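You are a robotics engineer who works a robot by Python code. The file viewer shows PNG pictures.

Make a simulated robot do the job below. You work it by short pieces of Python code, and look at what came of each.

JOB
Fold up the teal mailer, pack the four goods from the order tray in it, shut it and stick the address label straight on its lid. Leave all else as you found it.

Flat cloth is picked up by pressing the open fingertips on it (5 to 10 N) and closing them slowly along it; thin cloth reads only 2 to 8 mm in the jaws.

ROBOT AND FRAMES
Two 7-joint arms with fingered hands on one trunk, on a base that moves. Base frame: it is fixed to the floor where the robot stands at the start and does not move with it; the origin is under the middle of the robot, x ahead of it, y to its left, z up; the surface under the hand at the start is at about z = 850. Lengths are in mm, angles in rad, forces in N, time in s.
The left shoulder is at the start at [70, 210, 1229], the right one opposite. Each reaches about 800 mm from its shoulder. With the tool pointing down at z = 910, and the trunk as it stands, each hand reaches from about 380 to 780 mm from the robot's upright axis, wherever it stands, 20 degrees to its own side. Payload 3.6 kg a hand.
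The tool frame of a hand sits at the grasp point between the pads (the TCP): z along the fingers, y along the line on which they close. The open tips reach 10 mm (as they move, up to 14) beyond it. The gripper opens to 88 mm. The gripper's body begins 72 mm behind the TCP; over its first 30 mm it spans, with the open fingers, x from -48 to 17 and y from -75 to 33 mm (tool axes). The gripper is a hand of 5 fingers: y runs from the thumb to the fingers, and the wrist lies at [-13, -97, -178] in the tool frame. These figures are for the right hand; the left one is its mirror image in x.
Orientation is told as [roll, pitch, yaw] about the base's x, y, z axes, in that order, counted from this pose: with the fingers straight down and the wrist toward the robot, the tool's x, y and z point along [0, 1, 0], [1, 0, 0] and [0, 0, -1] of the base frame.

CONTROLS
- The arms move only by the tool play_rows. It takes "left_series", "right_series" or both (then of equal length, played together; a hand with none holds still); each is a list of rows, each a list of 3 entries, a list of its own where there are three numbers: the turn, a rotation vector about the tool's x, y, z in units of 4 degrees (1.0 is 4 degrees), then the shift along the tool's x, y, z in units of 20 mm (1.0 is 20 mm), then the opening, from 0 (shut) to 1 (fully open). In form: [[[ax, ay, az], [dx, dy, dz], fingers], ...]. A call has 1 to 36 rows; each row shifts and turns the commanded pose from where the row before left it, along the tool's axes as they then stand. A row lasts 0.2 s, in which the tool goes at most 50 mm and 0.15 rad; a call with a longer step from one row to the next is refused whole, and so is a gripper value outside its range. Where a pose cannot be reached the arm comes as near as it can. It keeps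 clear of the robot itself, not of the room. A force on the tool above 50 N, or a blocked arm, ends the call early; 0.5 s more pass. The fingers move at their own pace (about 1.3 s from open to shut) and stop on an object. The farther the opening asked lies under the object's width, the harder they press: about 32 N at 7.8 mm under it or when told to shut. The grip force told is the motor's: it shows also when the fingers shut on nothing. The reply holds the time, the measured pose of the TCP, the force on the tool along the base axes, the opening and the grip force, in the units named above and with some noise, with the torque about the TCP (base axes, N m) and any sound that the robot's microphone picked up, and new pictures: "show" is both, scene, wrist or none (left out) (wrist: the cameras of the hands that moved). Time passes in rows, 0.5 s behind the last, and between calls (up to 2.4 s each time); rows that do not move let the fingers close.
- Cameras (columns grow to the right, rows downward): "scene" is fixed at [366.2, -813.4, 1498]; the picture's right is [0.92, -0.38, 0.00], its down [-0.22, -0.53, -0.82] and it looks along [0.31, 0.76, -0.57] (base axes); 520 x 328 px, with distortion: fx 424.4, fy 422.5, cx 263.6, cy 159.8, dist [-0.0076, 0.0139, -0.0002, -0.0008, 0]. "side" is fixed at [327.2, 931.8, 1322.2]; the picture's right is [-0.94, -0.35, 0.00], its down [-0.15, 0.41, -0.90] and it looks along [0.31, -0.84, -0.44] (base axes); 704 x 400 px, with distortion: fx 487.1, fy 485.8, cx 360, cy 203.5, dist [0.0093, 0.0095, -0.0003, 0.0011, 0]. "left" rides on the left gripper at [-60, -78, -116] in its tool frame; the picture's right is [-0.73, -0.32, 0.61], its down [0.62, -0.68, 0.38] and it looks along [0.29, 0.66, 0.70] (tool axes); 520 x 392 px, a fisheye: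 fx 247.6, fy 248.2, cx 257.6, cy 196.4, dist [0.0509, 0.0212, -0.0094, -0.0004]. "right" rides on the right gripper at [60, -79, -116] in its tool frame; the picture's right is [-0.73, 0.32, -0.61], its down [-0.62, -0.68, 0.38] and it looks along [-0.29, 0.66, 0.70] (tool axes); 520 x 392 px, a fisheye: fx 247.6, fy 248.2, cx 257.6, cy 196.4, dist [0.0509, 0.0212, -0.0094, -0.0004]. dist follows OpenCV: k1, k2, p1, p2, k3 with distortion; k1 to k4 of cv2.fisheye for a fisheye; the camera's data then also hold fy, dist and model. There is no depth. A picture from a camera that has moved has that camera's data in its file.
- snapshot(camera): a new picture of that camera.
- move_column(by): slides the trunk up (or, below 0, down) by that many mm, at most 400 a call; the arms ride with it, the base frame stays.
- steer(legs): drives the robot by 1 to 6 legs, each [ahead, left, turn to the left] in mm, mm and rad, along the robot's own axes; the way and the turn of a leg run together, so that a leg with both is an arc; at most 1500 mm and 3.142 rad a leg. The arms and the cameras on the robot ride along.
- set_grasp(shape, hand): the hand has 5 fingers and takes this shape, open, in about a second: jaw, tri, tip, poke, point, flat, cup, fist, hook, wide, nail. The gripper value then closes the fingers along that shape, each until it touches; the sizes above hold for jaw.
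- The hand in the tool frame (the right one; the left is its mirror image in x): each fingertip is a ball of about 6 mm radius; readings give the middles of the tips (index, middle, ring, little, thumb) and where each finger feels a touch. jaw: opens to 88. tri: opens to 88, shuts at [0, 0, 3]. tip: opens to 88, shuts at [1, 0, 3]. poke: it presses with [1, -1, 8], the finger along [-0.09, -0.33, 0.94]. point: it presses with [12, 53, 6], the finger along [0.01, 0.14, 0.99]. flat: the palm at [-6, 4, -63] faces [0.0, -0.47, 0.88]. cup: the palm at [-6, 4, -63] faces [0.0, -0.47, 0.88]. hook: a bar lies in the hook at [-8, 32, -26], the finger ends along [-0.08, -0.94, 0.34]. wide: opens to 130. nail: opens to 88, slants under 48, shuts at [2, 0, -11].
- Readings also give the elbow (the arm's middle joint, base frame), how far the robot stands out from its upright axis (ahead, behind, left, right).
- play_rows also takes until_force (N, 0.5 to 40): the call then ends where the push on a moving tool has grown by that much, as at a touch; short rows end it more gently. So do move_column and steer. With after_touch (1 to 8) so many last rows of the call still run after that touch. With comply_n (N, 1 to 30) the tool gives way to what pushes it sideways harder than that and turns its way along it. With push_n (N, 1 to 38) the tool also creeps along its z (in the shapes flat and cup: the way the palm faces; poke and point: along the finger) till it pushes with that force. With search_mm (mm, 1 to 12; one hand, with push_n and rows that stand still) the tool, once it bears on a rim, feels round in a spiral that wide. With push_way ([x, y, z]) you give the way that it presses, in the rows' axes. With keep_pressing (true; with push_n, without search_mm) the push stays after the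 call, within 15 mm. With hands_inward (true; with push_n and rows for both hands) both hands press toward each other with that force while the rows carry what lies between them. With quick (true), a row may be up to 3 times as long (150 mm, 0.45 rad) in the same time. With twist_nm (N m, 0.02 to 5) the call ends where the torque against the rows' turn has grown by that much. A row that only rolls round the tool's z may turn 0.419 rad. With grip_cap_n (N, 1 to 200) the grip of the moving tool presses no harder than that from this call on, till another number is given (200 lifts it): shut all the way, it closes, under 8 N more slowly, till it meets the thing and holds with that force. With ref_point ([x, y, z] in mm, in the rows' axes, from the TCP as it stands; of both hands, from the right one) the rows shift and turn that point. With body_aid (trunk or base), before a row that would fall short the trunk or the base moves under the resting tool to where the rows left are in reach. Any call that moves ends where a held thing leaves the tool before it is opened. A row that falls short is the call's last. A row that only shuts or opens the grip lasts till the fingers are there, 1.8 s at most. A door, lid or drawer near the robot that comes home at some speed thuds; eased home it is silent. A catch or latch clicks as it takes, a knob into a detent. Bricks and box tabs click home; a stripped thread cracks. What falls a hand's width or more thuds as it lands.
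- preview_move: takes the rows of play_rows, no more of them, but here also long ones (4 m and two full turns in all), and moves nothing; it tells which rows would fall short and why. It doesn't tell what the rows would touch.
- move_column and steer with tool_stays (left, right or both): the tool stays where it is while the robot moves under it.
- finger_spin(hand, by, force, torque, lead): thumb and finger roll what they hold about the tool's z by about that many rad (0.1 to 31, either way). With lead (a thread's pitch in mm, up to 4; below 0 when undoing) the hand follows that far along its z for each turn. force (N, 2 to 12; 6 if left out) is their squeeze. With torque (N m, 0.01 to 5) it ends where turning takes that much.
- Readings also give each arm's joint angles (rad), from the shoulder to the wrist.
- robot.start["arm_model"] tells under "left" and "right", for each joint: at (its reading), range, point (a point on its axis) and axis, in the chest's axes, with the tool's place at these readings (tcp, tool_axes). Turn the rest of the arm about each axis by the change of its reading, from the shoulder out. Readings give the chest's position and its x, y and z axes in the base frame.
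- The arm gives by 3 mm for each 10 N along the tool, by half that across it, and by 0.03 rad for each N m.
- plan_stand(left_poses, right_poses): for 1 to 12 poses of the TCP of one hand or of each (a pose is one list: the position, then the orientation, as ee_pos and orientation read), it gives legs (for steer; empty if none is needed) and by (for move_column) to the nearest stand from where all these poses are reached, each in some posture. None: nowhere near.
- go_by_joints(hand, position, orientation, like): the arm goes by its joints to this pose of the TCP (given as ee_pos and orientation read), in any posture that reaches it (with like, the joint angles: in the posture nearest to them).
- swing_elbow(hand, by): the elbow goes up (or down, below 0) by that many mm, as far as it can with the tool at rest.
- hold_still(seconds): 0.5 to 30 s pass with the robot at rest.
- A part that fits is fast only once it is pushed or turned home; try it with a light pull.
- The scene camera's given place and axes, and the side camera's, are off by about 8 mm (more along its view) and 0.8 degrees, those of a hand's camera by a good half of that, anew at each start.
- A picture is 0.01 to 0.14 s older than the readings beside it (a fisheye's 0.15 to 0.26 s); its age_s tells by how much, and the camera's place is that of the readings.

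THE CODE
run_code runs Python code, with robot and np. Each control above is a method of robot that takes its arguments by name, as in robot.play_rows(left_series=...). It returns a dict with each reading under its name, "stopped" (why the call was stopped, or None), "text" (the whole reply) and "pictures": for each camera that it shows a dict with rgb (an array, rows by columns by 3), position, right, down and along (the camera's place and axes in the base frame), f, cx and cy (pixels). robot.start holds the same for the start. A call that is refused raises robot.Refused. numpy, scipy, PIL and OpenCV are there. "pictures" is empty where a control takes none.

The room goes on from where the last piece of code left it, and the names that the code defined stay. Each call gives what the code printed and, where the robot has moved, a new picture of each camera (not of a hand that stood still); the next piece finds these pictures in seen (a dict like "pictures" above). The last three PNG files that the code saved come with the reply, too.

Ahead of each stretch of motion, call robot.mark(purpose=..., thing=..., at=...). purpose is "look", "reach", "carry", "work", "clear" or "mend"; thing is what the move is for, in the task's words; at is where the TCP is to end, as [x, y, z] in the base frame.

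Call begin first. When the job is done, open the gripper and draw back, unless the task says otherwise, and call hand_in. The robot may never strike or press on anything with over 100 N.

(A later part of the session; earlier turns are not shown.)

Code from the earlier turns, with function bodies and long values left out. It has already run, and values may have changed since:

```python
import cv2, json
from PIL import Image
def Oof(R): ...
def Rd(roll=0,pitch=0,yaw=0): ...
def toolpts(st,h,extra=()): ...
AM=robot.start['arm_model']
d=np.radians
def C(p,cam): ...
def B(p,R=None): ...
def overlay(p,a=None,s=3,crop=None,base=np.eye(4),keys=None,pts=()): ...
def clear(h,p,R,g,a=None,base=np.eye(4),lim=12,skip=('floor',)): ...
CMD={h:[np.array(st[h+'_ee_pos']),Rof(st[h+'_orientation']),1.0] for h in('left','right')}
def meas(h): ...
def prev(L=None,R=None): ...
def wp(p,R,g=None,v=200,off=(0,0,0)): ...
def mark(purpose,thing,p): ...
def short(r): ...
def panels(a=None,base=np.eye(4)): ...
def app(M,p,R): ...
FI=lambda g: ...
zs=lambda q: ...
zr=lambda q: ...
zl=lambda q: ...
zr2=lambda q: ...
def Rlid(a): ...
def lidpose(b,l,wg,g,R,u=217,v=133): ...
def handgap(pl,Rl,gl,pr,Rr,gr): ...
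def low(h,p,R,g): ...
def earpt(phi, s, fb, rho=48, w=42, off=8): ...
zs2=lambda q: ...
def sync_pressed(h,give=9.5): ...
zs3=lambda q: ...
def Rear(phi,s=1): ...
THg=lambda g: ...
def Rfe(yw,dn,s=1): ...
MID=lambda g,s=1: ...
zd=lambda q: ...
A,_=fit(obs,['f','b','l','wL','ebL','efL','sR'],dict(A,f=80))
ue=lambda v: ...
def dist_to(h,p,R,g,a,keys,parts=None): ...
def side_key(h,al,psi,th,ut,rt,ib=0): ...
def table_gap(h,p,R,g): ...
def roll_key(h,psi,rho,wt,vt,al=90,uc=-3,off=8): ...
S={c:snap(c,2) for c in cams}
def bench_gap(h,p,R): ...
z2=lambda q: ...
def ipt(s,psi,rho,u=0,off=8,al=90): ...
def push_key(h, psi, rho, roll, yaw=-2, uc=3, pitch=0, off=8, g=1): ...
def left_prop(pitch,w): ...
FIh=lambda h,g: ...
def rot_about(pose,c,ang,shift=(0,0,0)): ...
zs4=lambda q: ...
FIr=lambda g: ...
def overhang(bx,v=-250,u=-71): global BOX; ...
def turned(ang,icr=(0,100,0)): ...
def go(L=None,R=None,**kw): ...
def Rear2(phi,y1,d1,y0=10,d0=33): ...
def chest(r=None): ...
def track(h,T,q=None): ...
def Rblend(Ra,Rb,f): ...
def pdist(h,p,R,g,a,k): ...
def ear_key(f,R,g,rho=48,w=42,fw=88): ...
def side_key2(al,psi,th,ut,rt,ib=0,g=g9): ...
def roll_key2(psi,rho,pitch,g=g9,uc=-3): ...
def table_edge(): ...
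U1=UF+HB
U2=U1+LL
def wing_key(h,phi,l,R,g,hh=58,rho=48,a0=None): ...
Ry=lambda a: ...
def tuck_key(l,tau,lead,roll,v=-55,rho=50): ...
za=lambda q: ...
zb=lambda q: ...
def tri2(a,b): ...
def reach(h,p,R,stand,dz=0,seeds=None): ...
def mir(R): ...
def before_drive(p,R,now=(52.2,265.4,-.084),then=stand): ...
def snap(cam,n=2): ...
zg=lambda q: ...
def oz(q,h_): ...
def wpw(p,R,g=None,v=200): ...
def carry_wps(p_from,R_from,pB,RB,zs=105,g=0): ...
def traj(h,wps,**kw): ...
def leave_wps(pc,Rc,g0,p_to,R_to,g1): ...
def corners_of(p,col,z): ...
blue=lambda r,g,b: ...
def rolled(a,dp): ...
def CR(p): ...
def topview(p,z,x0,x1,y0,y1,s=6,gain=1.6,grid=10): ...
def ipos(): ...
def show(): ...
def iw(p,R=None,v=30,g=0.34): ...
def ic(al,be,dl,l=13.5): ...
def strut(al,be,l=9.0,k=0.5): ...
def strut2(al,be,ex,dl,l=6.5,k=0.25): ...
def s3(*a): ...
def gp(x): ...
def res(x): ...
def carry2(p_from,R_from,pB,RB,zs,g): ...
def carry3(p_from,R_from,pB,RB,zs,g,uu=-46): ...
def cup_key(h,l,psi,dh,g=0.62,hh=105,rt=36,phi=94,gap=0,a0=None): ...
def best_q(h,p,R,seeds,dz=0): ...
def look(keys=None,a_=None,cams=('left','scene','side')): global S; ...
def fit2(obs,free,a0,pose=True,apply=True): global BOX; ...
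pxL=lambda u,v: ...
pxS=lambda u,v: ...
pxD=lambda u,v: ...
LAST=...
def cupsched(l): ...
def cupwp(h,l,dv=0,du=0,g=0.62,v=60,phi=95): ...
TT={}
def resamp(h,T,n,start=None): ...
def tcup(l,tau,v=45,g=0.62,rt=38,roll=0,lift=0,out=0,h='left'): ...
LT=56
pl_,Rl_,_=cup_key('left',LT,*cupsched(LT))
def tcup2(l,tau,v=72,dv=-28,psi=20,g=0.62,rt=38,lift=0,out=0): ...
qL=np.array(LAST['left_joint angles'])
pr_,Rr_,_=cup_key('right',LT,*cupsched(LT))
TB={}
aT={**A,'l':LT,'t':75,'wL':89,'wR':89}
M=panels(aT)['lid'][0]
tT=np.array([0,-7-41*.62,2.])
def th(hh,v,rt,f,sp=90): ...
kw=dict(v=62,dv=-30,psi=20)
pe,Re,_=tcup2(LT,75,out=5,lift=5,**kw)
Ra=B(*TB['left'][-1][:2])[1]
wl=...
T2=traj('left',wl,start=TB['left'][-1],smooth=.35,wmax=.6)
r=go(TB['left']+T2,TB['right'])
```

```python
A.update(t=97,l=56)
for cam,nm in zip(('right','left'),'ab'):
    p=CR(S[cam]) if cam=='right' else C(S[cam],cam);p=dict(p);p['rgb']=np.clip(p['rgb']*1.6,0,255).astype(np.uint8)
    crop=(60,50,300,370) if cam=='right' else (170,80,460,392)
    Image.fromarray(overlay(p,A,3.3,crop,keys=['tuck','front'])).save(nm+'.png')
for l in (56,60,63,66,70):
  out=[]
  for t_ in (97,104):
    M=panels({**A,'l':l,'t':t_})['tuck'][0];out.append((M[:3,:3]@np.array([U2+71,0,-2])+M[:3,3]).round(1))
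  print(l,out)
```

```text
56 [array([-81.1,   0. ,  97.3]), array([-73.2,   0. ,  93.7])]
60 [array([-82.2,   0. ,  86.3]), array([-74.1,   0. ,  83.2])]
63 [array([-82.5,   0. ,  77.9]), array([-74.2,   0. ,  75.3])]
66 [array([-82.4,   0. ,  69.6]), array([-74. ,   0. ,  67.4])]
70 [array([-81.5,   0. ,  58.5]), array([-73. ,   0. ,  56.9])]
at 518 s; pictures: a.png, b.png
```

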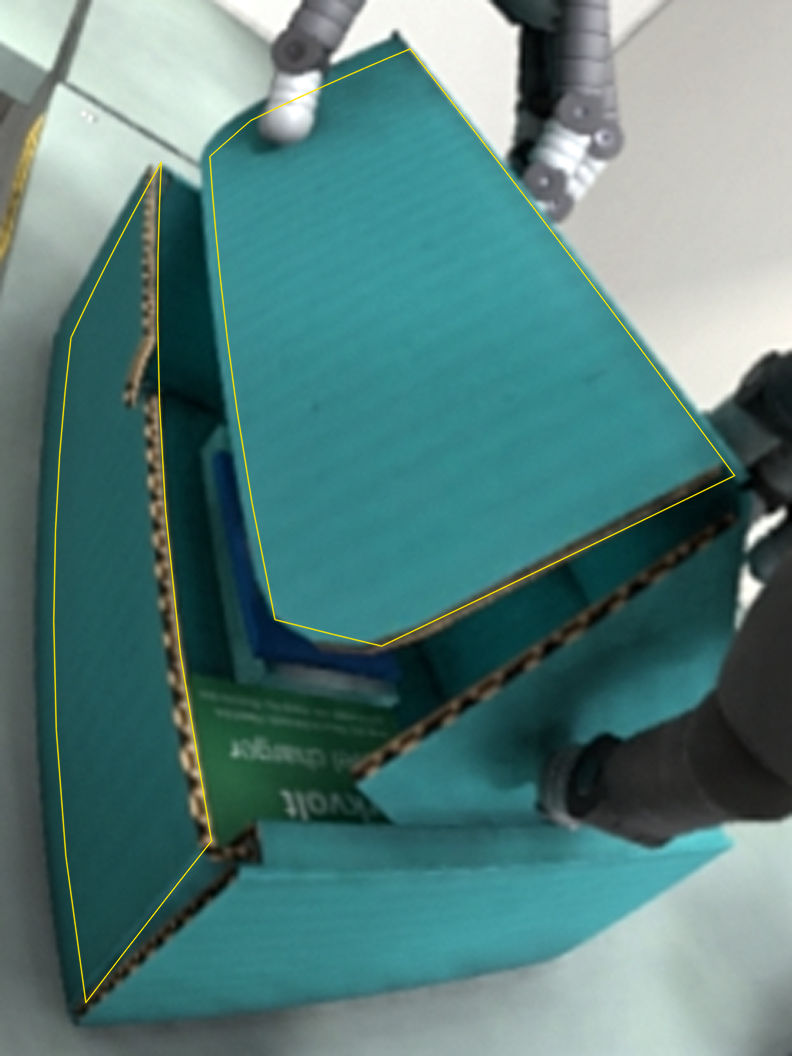

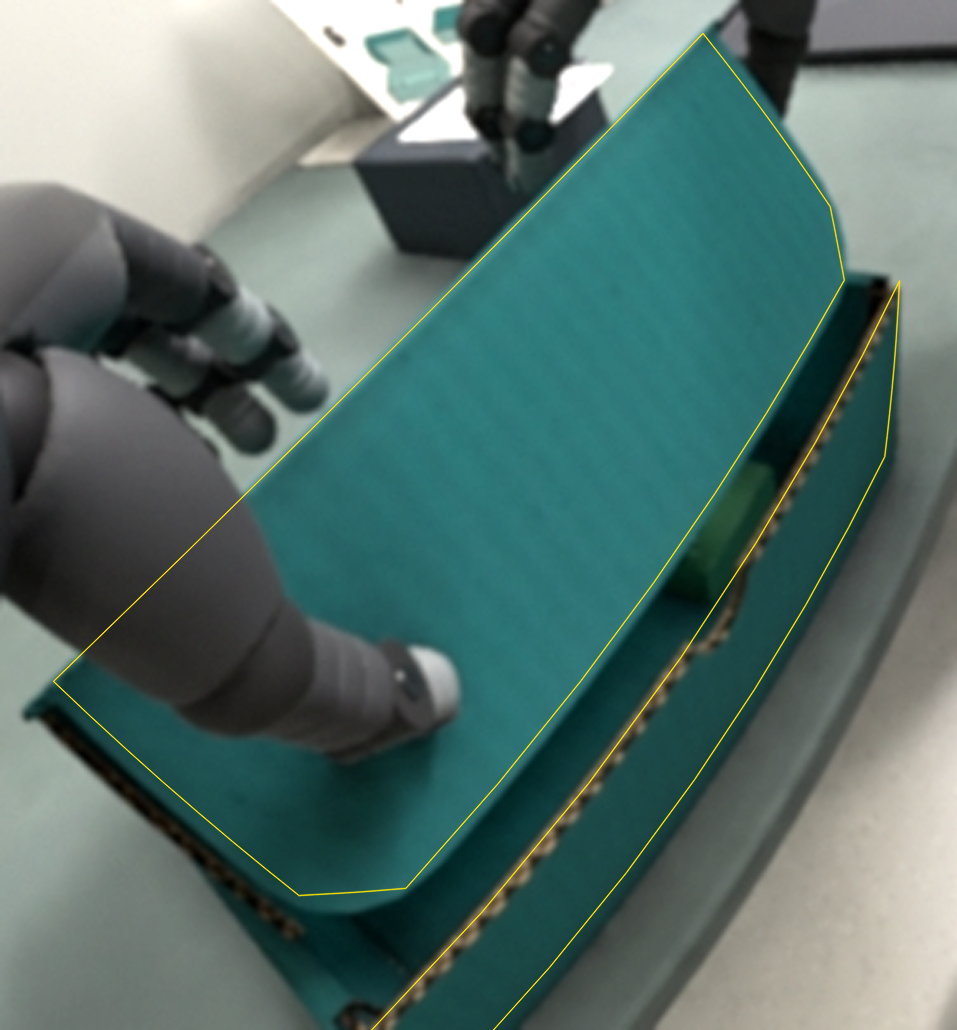

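```python
T2=traj('left',[wp(*tcup2(l,t_,**kw)[:2],0.62,25) for l,t_ in((57.5,109),(62,110),(66,109),(70,106))],smooth=.3)
for p,R,g in T2[-2:]: print(clear('left',*B(p,R),0.6,{**A,'l':70,'t':100},lim=10))
r=go(T2,None,until_force=6)
print(r.get('left_touch'))
A.update(l=70,t=99)
look(cams=('right','side','left'))
```

```text
{'lid': ('index', 2.7), 'tuck': ('thumb', -4.4)}
{'lid': ('index', 0.6), 'tuck': ('thumb', -4.1)}
t 519.9 stopped: None
  left B [-52.7  48.4 109.6] [ -8.8 -31.3 -29. ] err [-2.2 -0.8  1.2] 0.2 F [-1.3 -0.   2.6] w 53.4 gf 0.1 q [-1.17  1.72  0.47  2.27 -1.06 -0.32  2.44]
  * left_touch [[-5.4, 29.9, 6.8], None, None, None, [2.8, -29.1, 5.0]]
  * stops so far 1
[[-5.4, 29.9, 6.8], None, None, None, [2.8, -29.1, 5.0]]
at 520 s; pictures: scene, left, side, a.png, b.png, c.png
```

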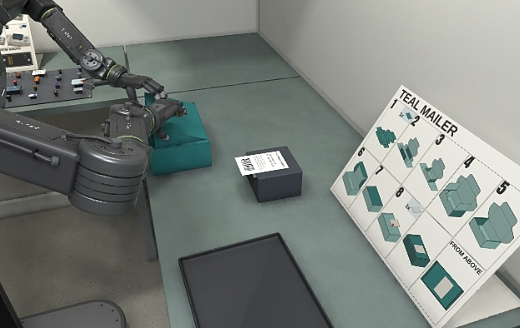

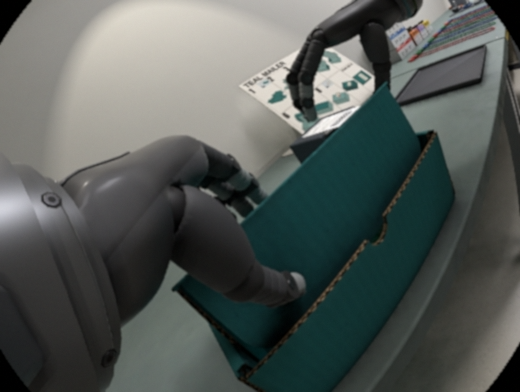

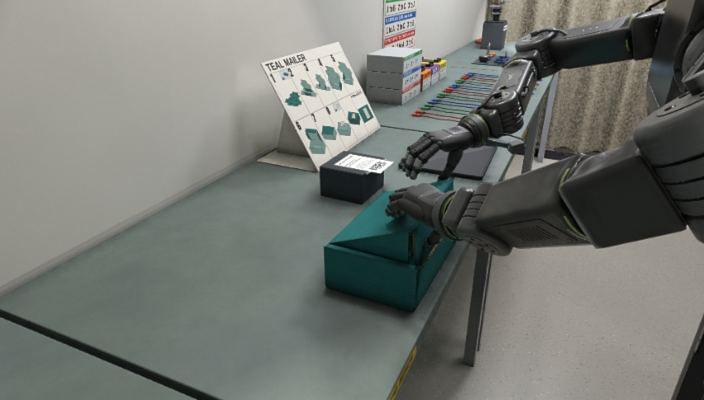

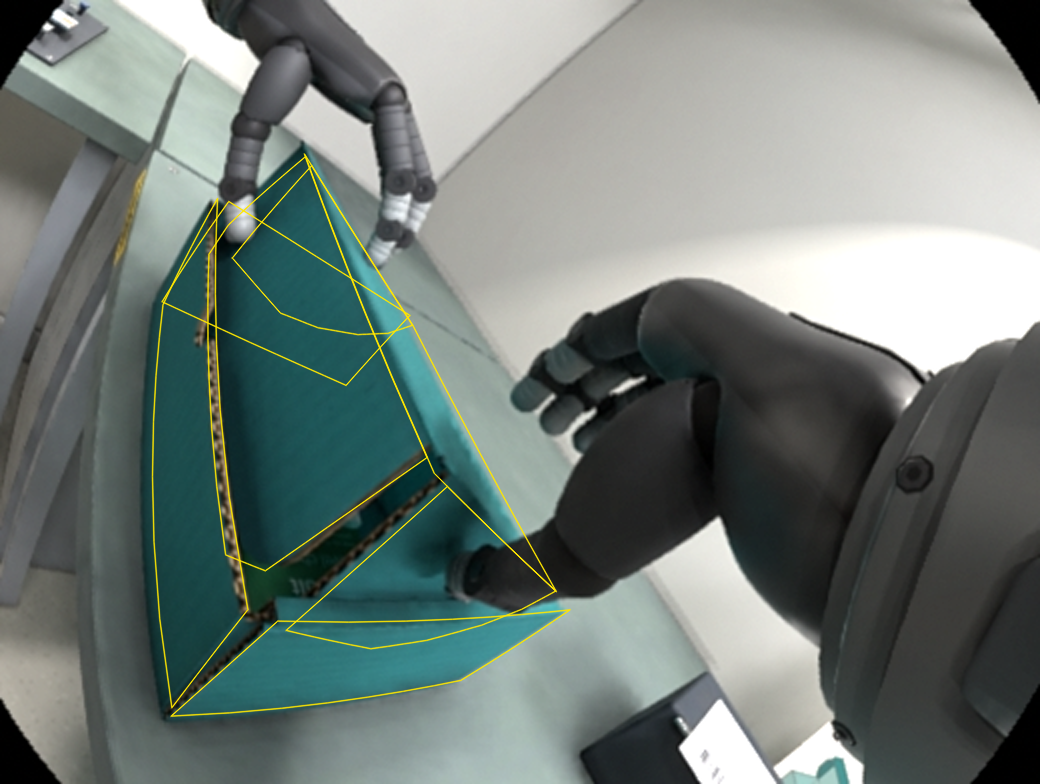

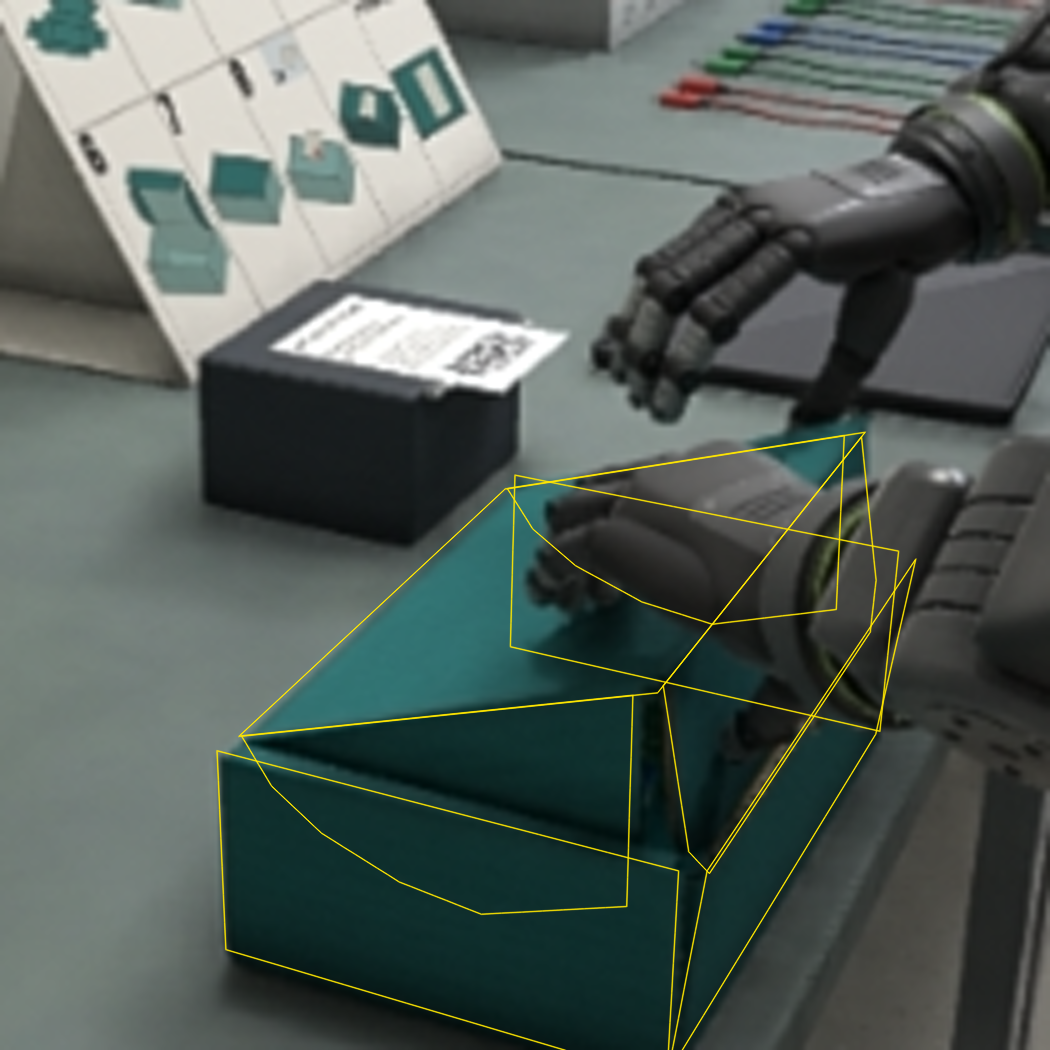

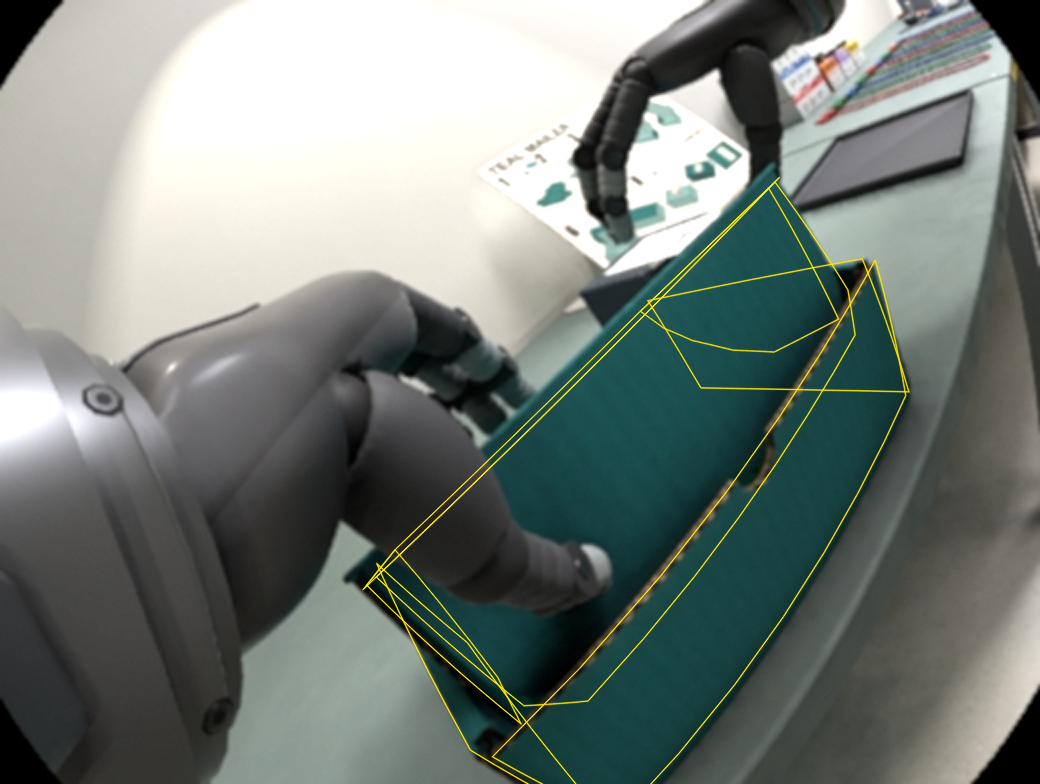

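```python
qL=np.array(LAST['left_joint angles']);qR=np.array(LAST['right_joint angles'])
seedsR=[qR,[1.03,.58,-1.63,1.99,.34,-1.2,1.41],[.2,.2,-.5,2,-.8,-1,1],[.6,.3,-1,2,-1.4,-.9,1.8],[1.3,.1,-2,1.7,-.5,-1,1.8]]
seedsL=[qL,[.15,1,-.06,1.3,-.87,1.1,2.5],[1.03,.58,-1.63,1.99,.34,-1.2,1.41],[.2,.2,-.5,2,-.8,-1,1],[-.3,.4,0,2,0,-.5,0]]
for yaw in (-5.7,15,30):
    print('R pick',yaw,best_q('right',*B([637,-40,927.],Rd(0,-65,yaw)),seedsR))
    for pit in (-65,-80): print('  R place',pit,best_q('right',*B([484,219,946.],Rd(0,pit,yaw)),seedsR))
for yaw in (-5.7,-25):
    print('L pick',yaw,best_q('left',*B([637,-40,927.],Rd(0,-65,yaw)),seedsL))
    for pit in (-65,-80): print('  L place',pit,best_q('left',*B([484,219,946.],Rd(0,pit,yaw)),seedsL))
```

```text
R pick -5.7 (0.58, array([ 0.2,  0.2, -0.6,  1.5, -1.6, -0.6,  1.8]))
  R place -65 (0.15, array([ 0.1, -0.2, -1.1,  1.4, -1.8, -1.2,  1.6]))
  R place -80 (0.11, array([ 0.1, -0.3, -1. ,  1.2, -2.2, -1.2,  1.9]))
R pick 15 (0.69, array([ 0.6,  0.6, -1.2,  1.6, -1.5, -0.7,  2.3]))
  R place -65 (0.42, array([ 0.2,  0. , -1.2,  1.6, -1.6, -0.9,  1.6]))
  R place -80 (0.39, array([ 0.2, -0. , -1.2,  1.4, -2. , -1. ,  2. ]))
R pick 30 (0.7, array([ 0.2,  0.3, -0.4,  1.5, -0.5,  0.4,  0.9]))
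  R place -65 (0.58, array([ 0.3,  0.2, -1.3,  1.7, -1.5, -0.7,  1.7]))
  R place -80 (0.54, array([ 0.3,  0.1, -1.3,  1.5, -2. , -0.9,  2.2]))
L pick -5.7 (0.35, array([ 0.5, -0. , -1.1,  1.1, -1.4, -1. ,  1.8]))
  L place -65 (0.37, array([-0.2,  0.7, -0.8,  2.1, -1.5, -0.9,  1.9]))
  L place -80 (0.52, array([-0.3,  0.5, -0.6,  1.9, -2.1, -0.9,  2.3]))
L pick -25 (0.48, array([ 0.5,  0.1, -1. ,  1.3, -1.7, -0.6,  2.1]))
  L place -65 (0.41, array([-0.5,  0.4, -0.1,  2.1, -0.2,  0.2,  0.4]))
  L place -80 (0.62, array([-0.4,  0.3, -0.1,  1.9,  0. ,  0.6,  0.2]))
at 520 s; pictures: none, as the robot has not moved
```

```python
look(cams=('left','scene','side'))
for h in('left','right'):
    p,R=meas(h);pb,Rb=B(p,R);print(h,pb.round(1),np.degrees(Oof(Rb)).round(1),CMD[h][2], B(CMD[h][0]).round(1))
print(LAST['text'])
```

```text
left [-52.7  48.4 109.6] [ -8.8 -31.3 -29. ] 0.62 [-50.4  49.2 108.4]
right [-15.9 -94.3 125.2] [ -3.7 -32.3  56.4] 0.62 [-15.5 -93.9 124.9]
time_s: 519.9
left_ee_pos: [482.3, 267.3, 962.4]
left_orientation: [-0.153, -0.547, -0.598]
left_force: [-1.3, 0.1, 2.6]
left_ft_torque: [0.04, 0.06, 0.02]
left_grip_width: 53.4
left_grasp_force: 0.1
left_shape: jaw
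left_fingertips: [[-5.5, 35.0, 2.4], [8.7, 32.2, 3.3], [22.9, 33.7, 0.2], [34.9, 34.2, -10.3], [-0.4, -32.5, 1.7]]
left_touch: [[-5.4, 29.9, 6.8], -, -, -, [2.8, -29.1, 5.0]]
left_joint angles: [-1.173, 1.724, 0.471, 2.265, -1.056, -0.316, 2.44]
left_elbow: [212.6, 585.8, 1227.4]
right_ee_pos: [505.9, 121.9, 978.0]
right_orientation: [-0.065, -0.564, 0.894]
right_force: [0.7, 0.8, 0.4]
right_ft_torque: [0.02, -0.04, 0.01]
right_grip_width: 56.2
right_grasp_force: 0.1
right_shape: jaw
right_fingertips: [[4.7, 33.1, 3.8], [-9.0, 33.1, 2.8], [-23.1, 32.9, -0.5], [-35.6, 34.8, -9.8], [-0.3, -33.8, 3.4]]
right_joint angles: [1.29, 0.609, -1.798, 2.103, -0.082, -0.653, 1.384]
right_elbow: [351.2, -296.9, 1147.7]
left joints allow a turn about the tool's z of: [0.0, -1.571]
trunk travel left (down, up): [-762.0, 178.0]
robot x, y, heading: [45.6, 83.6, -0.056]
stands out: [509.0, 267.0, 584.0, 428.0]
chest position: [47.5, 85.0, 1230.1]
chest axes: [[0.9982, -0.0593, -0.0016], [0.0593, 0.9982, -0.0008], [0.0017, 0.0007, 1.0]]
stops so far: 1
at 520 s; pictures: a.png, b.png, c.png
```

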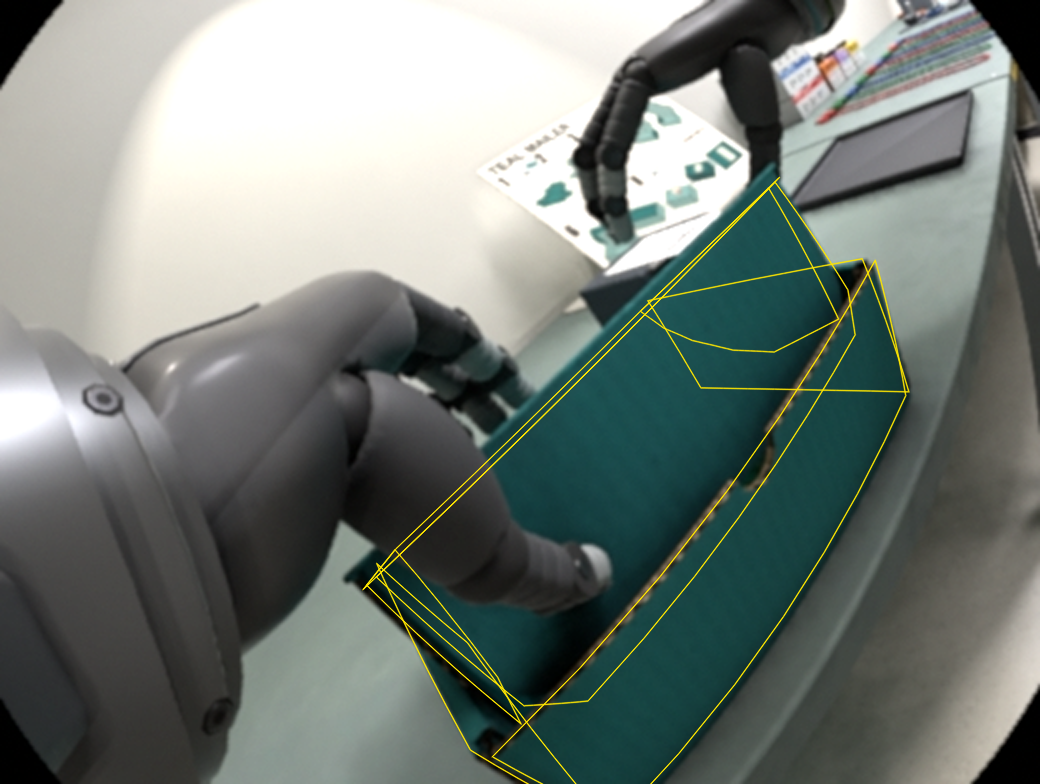

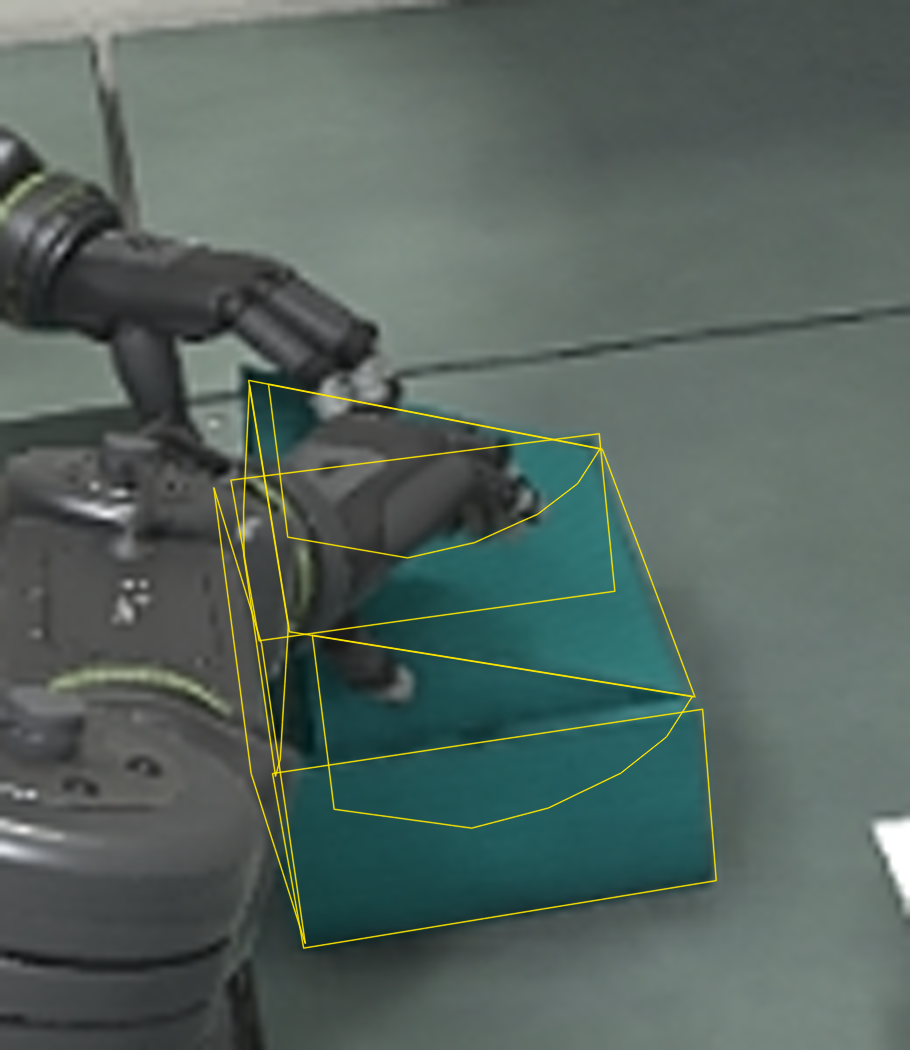

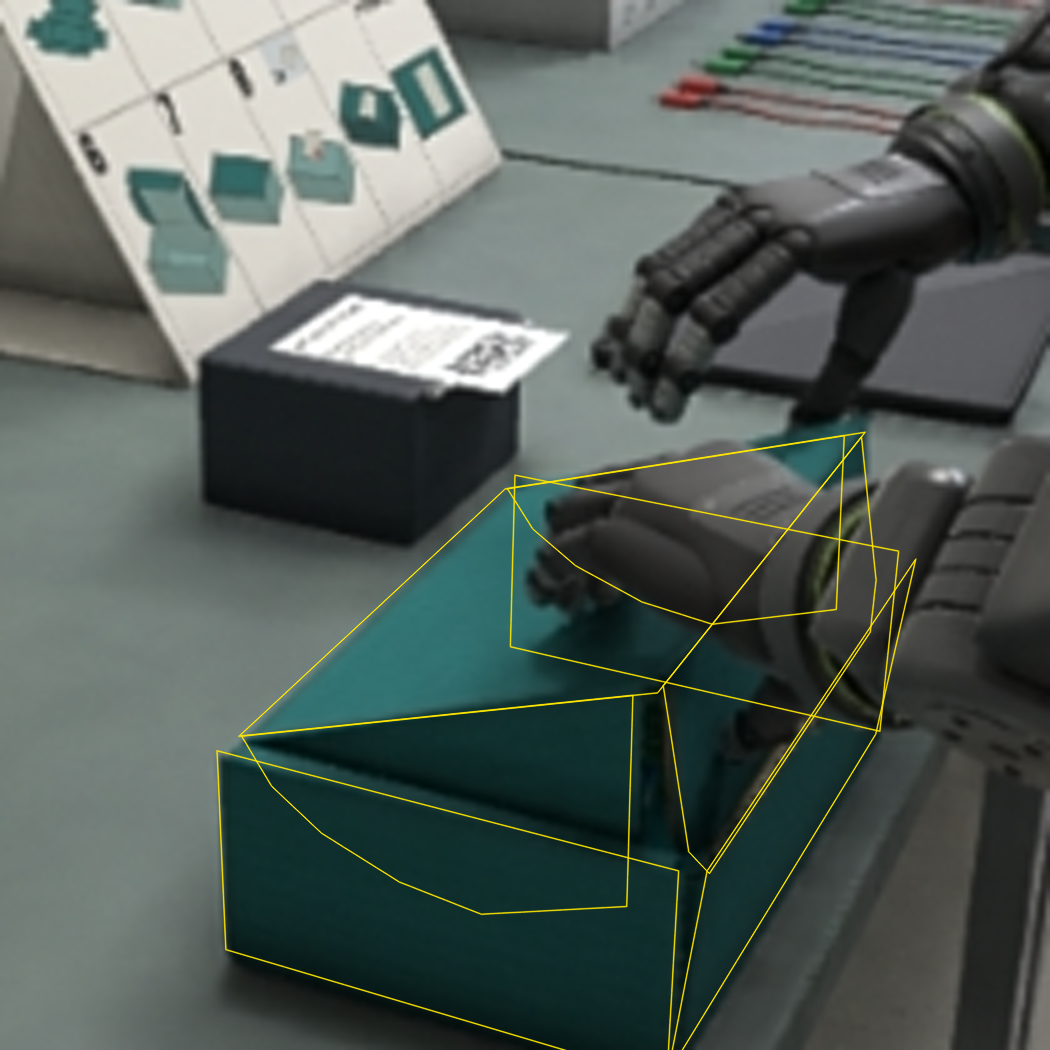

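```python
TP=B(toolpts(LAST,'left'));M=panels(A)['lid'][0];Mi=np.linalg.inv(M)
for t in TP: 
    q=(Mi@np.r_[t,1])[:3];print(t.round(1),(q-[U1,0,0]).round(1))
pL0,RL0=B(*CMD['left'][:2])
def presskey(l,f,Rend,gend=0.8,hh=118,v=33,pen=0):
    a={**A,'l':l,'t':90+9*(90-l)/20};M=panels(a)['lid'][0]
    g=0.62+(gend-0.62)*min(1,f*1.5);R=Rblend(RL0,Rend,f)
    tI=np.array([-5.,6+43.5*g,2.5])
    I=(M@np.r_[U1+hh,v,-7.6+pen,1])[:3]
    return I-R@tI,R,g,a
for Rend in [Rd(-12,-5,-29),Rd(-12,-12,-29)]:
  print()
  for l,f in[(70,0),(73,.25),(77,.5),(81,.75),(86,1),(90,1),(92,1)]:
    p,R,g,a=presskey(l,f,Rend)
    tips=[p+R@np.array(x) for x in([-5,6+43.5*g,2.5],[9,6+43.5*g,3],[23,6+43.5*g,0],[0,-7-43*g,2])]
    print(l,p.round(1),[t.round().tolist() for t in tips],bench_gap('left',p,R)[0])
```

```text
[-28.6  28.4 126.5] [116.2  28.4 -11.2]
[-22.6  40.9 122.4] [109.1  40.9  -9.5]
[-14.9  53.2 124. ] [102.4  53.2 -13.6]
[-11.8  67.  131.5] [102.1  67.  -21.7]
[-76.5  60.9  91.3] [149.1  60.9  38.2]

70 [-54.3  51.9 108.1] [[-32.0, 33.0, 124.0], [-24.0, 44.0, 122.0], [-17.0, 57.0, 122.0], [-79.0, 65.0, 89.0]] 297
73 [-60.4  53.8 104.4] [[-34.0, 33.0, 118.0], [-26.0, 44.0, 115.0], [-20.0, 57.0, 116.0], [-89.0, 69.0, 87.0]] 309
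77 [-66.7  55.8  99.5] [[-37.0, 33.0, 110.0], [-29.0, 45.0, 107.0], [-22.0, 57.0, 108.0], [-99.0, 73.0, 85.0]] 320
81 [-71.3  57.2  95.4] [[-39.0, 33.0, 102.0], [-32.0, 45.0, 99.0], [-25.0, 57.0, 99.0], [-107.0, 76.0, 85.0]] 331
86 [-73.5  57.5  89.9] [[-40.0, 33.0, 92.0], [-34.0, 45.0, 89.0], [-27.0, 57.0, 89.0], [-110.0, 77.0, 84.0]] 341
90 [-74.3  57.5  81.6] [[-41.0, 33.0, 84.0], [-34.0, 45.0, 80.0], [-28.0, 57.0, 80.0], [-110.0, 77.0, 76.0]] 335
92 [-74.5  57.5  77.5] [[-41.0, 33.0, 80.0], [-35.0, 45.0, 76.0], [-28.0, 57.0, 76.0], [-111.0, 77.0, 72.0]] 332

70 [-54.3  51.9 108.1] [[-32.0, 33.0, 124.0], [-24.0, 44.0, 122.0], [-17.0, 57.0, 122.0], [-79.0, 65.0, 89.0]] 297
73 [-60.1  53.7 103.4] [[-34.0, 33.0, 118.0], [-26.0, 44.0, 115.0], [-19.0, 57.0, 116.0], [-88.0, 69.0, 85.0]] 304
77 [-66.1  55.5  97.3] [[-37.0, 33.0, 110.0], [-29.0, 44.0, 107.0], [-22.0, 57.0, 108.0], [-98.0, 73.0, 81.0]] 309
81 [-70.6  56.8  91.8] [[-39.0, 33.0, 102.0], [-31.0, 44.0, 99.0], [-24.0, 57.0, 99.0], [-105.0, 75.0, 78.0]] 315
86 [-73.   57.2  84.9] [[-40.0, 33.0, 92.0], [-33.0, 45.0, 89.0], [-26.0, 57.0, 89.0], [-108.0, 76.0, 74.0]] 320
90 [-73.8  57.2  76.7] [[-41.0, 33.0, 84.0], [-34.0, 45.0, 80.0], [-27.0, 57.0, 80.0], [-109.0, 76.0, 66.0]] 315
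92 [-74.   57.2  72.6] [[-41.0, 33.0, 80.0], [-34.0, 45.0, 76.0], [-27.0, 57.0, 76.0], [-109.0, 76.0, 62.0]] 312
at 520 s; pictures: none, as the robot has not moved
```

```python
Rend=Rd(-9,-6,-29)
def presskey(l,f,Rend=Rend,gend=0.8,hh=120,v=30):
    a={**A,'l':l,'t':90+9*(90-l)/20};M=panels(a)['lid'][0]
    g=0.62+(gend-0.62)*min(1,f*1.3);R=Rblend(RL0,Rend,f)
    tips=np.array([[-5,6+43.5*g,2.5],[9,6+43.5*g,3],[23,6+43.5*g,0]])
    I=(M@np.r_[U1+hh,v,-7.6,1])[:3];p=I-R@tips[0]
    n=-M[:3,2];hts=[(p+R@t-I)@n for t in tips];p=p-n*min(hts)
    return p,R,g,a
keys=[(72,.2),(75,.5),(78,.8),(81,1)]
for l,f in keys+[(86,1),(90,1)]:
    p,R,g,a=presskey(l,f);print(l,p.round(1),(p+R@[0,-7-43*g,2]).round(),clear('left',p,R,g,a))
TL=traj('left',[wp(*presskey(l,f)[:3],v=30) for l,f in keys],wmax=.3)
print([ (q.round(2).tolist(),round(e,1)) for q,e in track('left',TL)][::2])
Rpk=Rd(0,-65,-5.7)
pR0,RR0=CMD['right'][:2]
ppre=np.array([637,-40,927.3])-45*np.array([np.cos(d(-5.7)),np.sin(d(-5.7)),0])+[0,0,1]
TR=traj('right',[wpw(pR0+[0,-35,8],Rblend(RR0,Rpk,.15),.6,160),wpw([535,15,968],Rblend(RR0,Rpk,.6),.45,200),wpw(ppre,Rpk,.32,160)])
for p,R,g in TR:
    pb,Rb=B(p,R);wr=p+R@[-13,-97,-178];print(p.round(),wr.round(),clear('right',pb,Rb,g,A,lim=25),table_gap('right',pb,Rb,g))
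print([ (q.round(2).tolist(),round(e,1)) for q,e in track('right',TR)][::2])
r=prev(TL,TR)
```

```text
72 [-60.6  50.3 106.6] [-88.  65.  89.] {'front': ('thumb', 5.7), 'lid': ('index', -0.4), 'tuck': ('thumb', 8.7)}
75 [-66.5  52.5 104.5] [-98.  70.  90.] {'front': ('thumb', 11.6), 'lid': ('middle', -0.4)}
78 [-71.6  54.3 103.5] [-107.   74.   94.] {'lid': ('middle', -0.4)}
81 [-73.4  54.4 101.4] [-109.   74.   95.] {'lid': ('middle', -0.4)}
86 [-75.4  54.4  91.7] [-111.   74.   85.] {'lid': ('middle', -0.4)}
90 [-76.4  54.4  83.9] [-112.   74.   78.] {'lid': ('middle', -0.4)}
[([-1.12, 1.76, 0.41, 2.26, -1.01, -0.32, 2.42], np.float64(0.0)), ([-0.93, 1.82, 0.24, 2.29, -0.73, -0.3, 2.23], np.float64(0.0)), ([-0.81, 1.96, 0.11, 2.31, -0.57, -0.3, 2.22], np.float64(0.0)), ([-0.76, 2.11, 0.06, 2.31, -0.45, -0.28, 2.25], np.float64(0.0)), ([-0.75, 2.22, 0.06, 2.3, -0.37, -0.26, 2.29], np.float64(0.2))]
[506. 109. 981.] [ 387.  -26. 1073.] {'lid': ('thumb', 16.1), 'wR': ('thumb', 13.4), 'sR': ('thumb', 24.6), 'stR': ('thumb', 23.9)} ('thumb', 104)
[507.  88. 985.] [ 372.  -39. 1068.] {} ('thumb', 107)
[513.  71. 982.] [ 362.  -45. 1054.] {} ('thumb', 103)
[519.  55. 978.] [ 355.  -48. 1039.] {} ('thumb', 99)
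[525.  39. 974.] [ 350.  -50. 1024.] {} ('thumb', 95)
[532.  23. 970.] [ 347.  -50. 1008.] {} ('thumb', 91)
[543.   9. 963.] [349. -48. 989.] {} ('thumb', 84)
[556.  -4. 953.] [358. -43. 968.] {} ('thumb', 75)
[571. -17. 943.] [369. -38. 947.] {} ('thumb', 65)
[584. -29. 934.] [381. -32. 927.] {} ('flange', 50)
[592. -36. 928.] [390. -28. 916.] {} ('wrist', 40)
[([1.24, 0.65, -1.77, 2.13, -0.16, -0.69, 1.41], np.float64(0.0)), ([1.08, 0.73, -1.7, 2.19, -0.41, -0.85, 1.48], np.float64(0.0)), ([0.94, 0.75, -1.65, 2.16, -0.66, -1.0, 1.59], np.float64(0.0)), ([0.83, 0.72, -1.62, 2.07, -0.86, -1.16, 1.7], np.float64(0.0)), ([0.75, 0.63, -1.58, 1.88, -1.01, -1.29, 1.82], np.float64(0.0)), ([0.7, 0.55, -1.54, 1.7, -1.09, -1.38, 1.92], np.float64(0.1))]
preview 9 11 every row is in reach
left fingertips at the last pose, as now bent (base frame): [[486.0, 252.0, 957.0], [494.0, 264.0, 955.0], [502.0, 276.0, 955.0], [509.0, 287.0, 963.0], [434.0, 294.0, 950.0]]
right fingertips at the last pose, as now bent (base frame): [[610.0, -32.0, 957.0], [608.0, -46.0, 958.0], [603.0, -60.0, 959.0], [594.0, -72.0, 965.0], [580.0, -34.0, 897.0]]
at 520 s; pictures: scene, side
```

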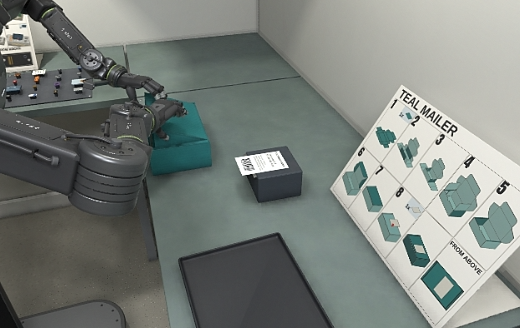

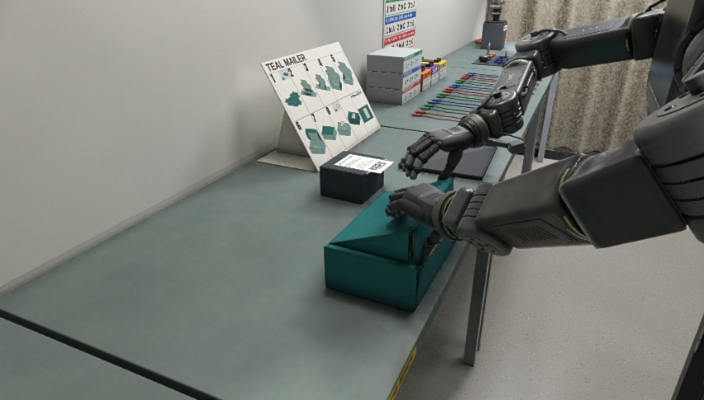

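```python
s_=snap('scene',6)['rgb']
src=np.float32([[403,85],[330,190],[455,335],[560,175]])
im=cv2.resize(s_[190:328,380:510],None,fx=8,fy=8,interpolation=cv2.INTER_CUBIC);Image.fromarray(im).save('a.png')
s2=snap('side',6)['rgb']
im=cv2.resize(s2[35:175,255:390],None,fx=7,fy=7,interpolation=cv2.INTER_CUBIC);Image.fromarray(im).save('b.png')
print(AM['left']['range'],AM['right']['range'])
```

```text
[[-1.15192, 2.96706], [-0.40143, 2.56563], [-2.56563, 2.56563], [0.03491, 2.51327], [-2.86234, 2.86234], [-1.41372, 1.41372], [-3.00197, 3.00197]] [[-1.15192, 2.96706], [-0.40143, 2.56563], [-2.56563, 2.56563], [0.03491, 2.51327], [-2.86234, 2.86234], [-1.41372, 1.41372], [-3.00197, 3.00197]]
at 520 s; pictures: a.png, b.png
```

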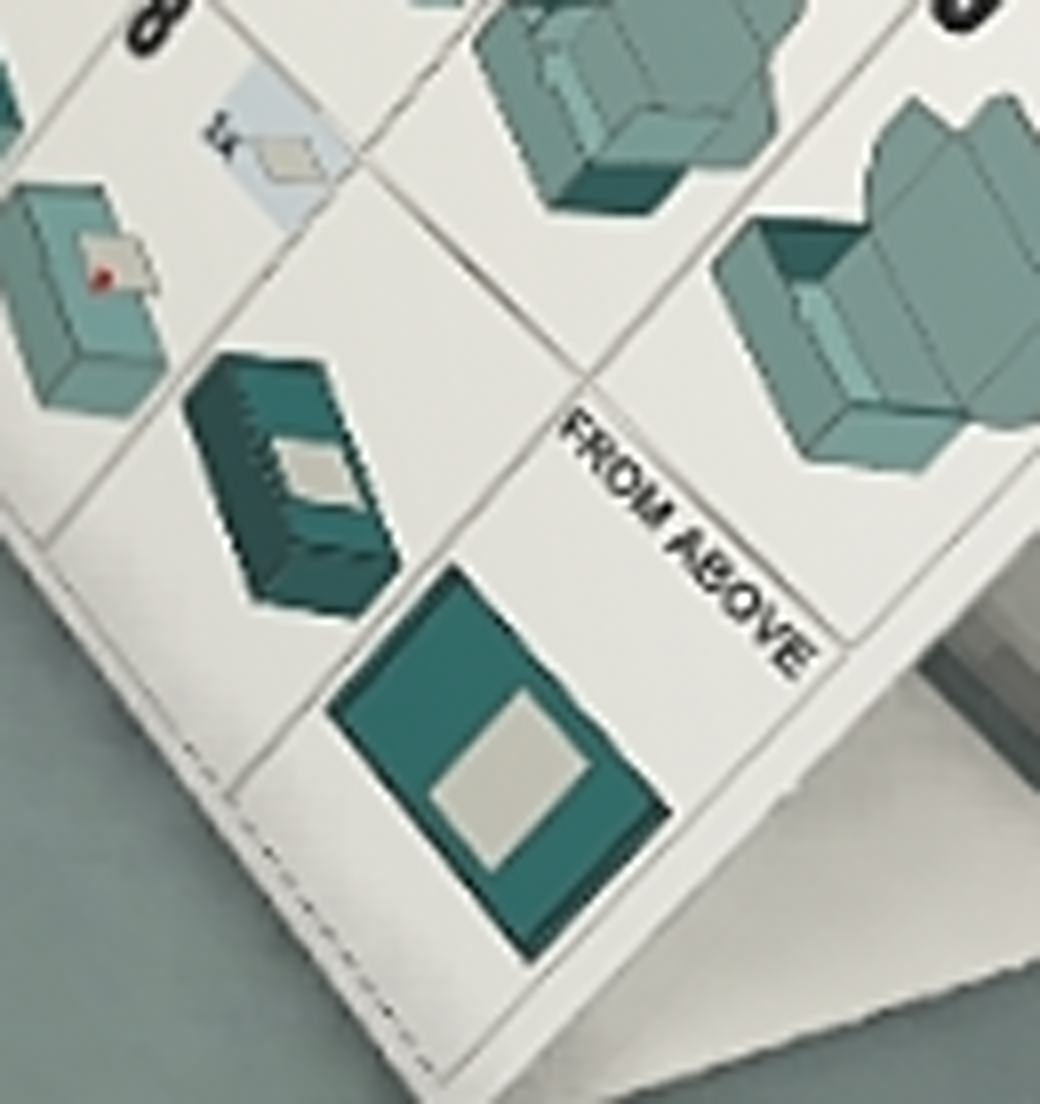

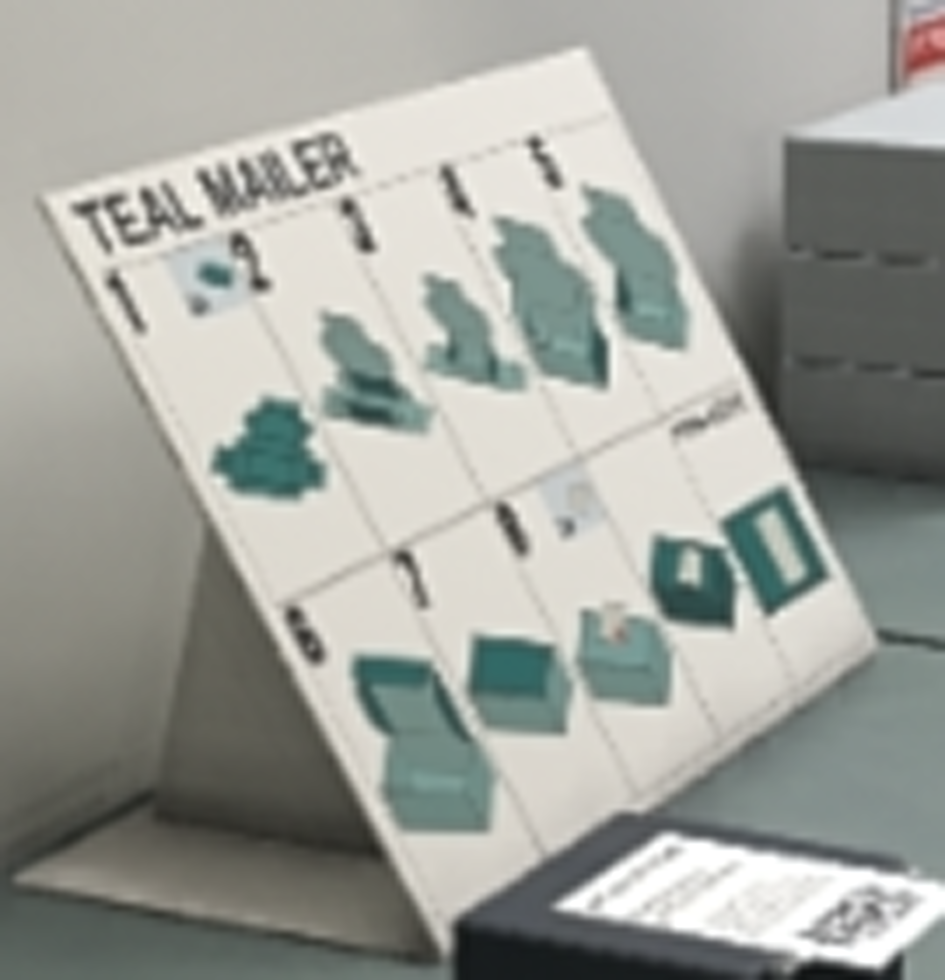

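```python
mark('work','mailer lid',TL[-1][0])
TRs=TR
r=go(resamp('left',TL,len(TR)),TRs)
print(r['left_touch'])
A.update(l=81,t=94)
look(cams=('left','scene','side'))
```

```text
t 522.7 stopped: None
  left B [-74.1  52.3 103.6] [ -8.7  -6.  -28.8] err [-0.7 -2.1  2.2] 0.4 F [ 1.6 -0.5  2.7] w 70.4 gf 0.0 q [-0.71  2.24  0.02  2.32 -0.41 -0.27  2.33]
  right B [  85.3 -242.7   77.2] [ -0.4 -65.   -0. ] err [0.9 0.5 1.7] 0.2 F [-0.2 -0.2  0.2] w 24.5 gf 0.0 q [ 0.58  0.54 -1.36  1.73 -1.17 -1.28  1.85]
  * left_touch [None, [12.3, 43.7, 9.4], None, None, None]
  * stops so far 1
[None, [12.3, 43.7, 9.4], None, None, None]
at 523 s; pictures: scene, right, left, side, a.png, b.png, c.png
```

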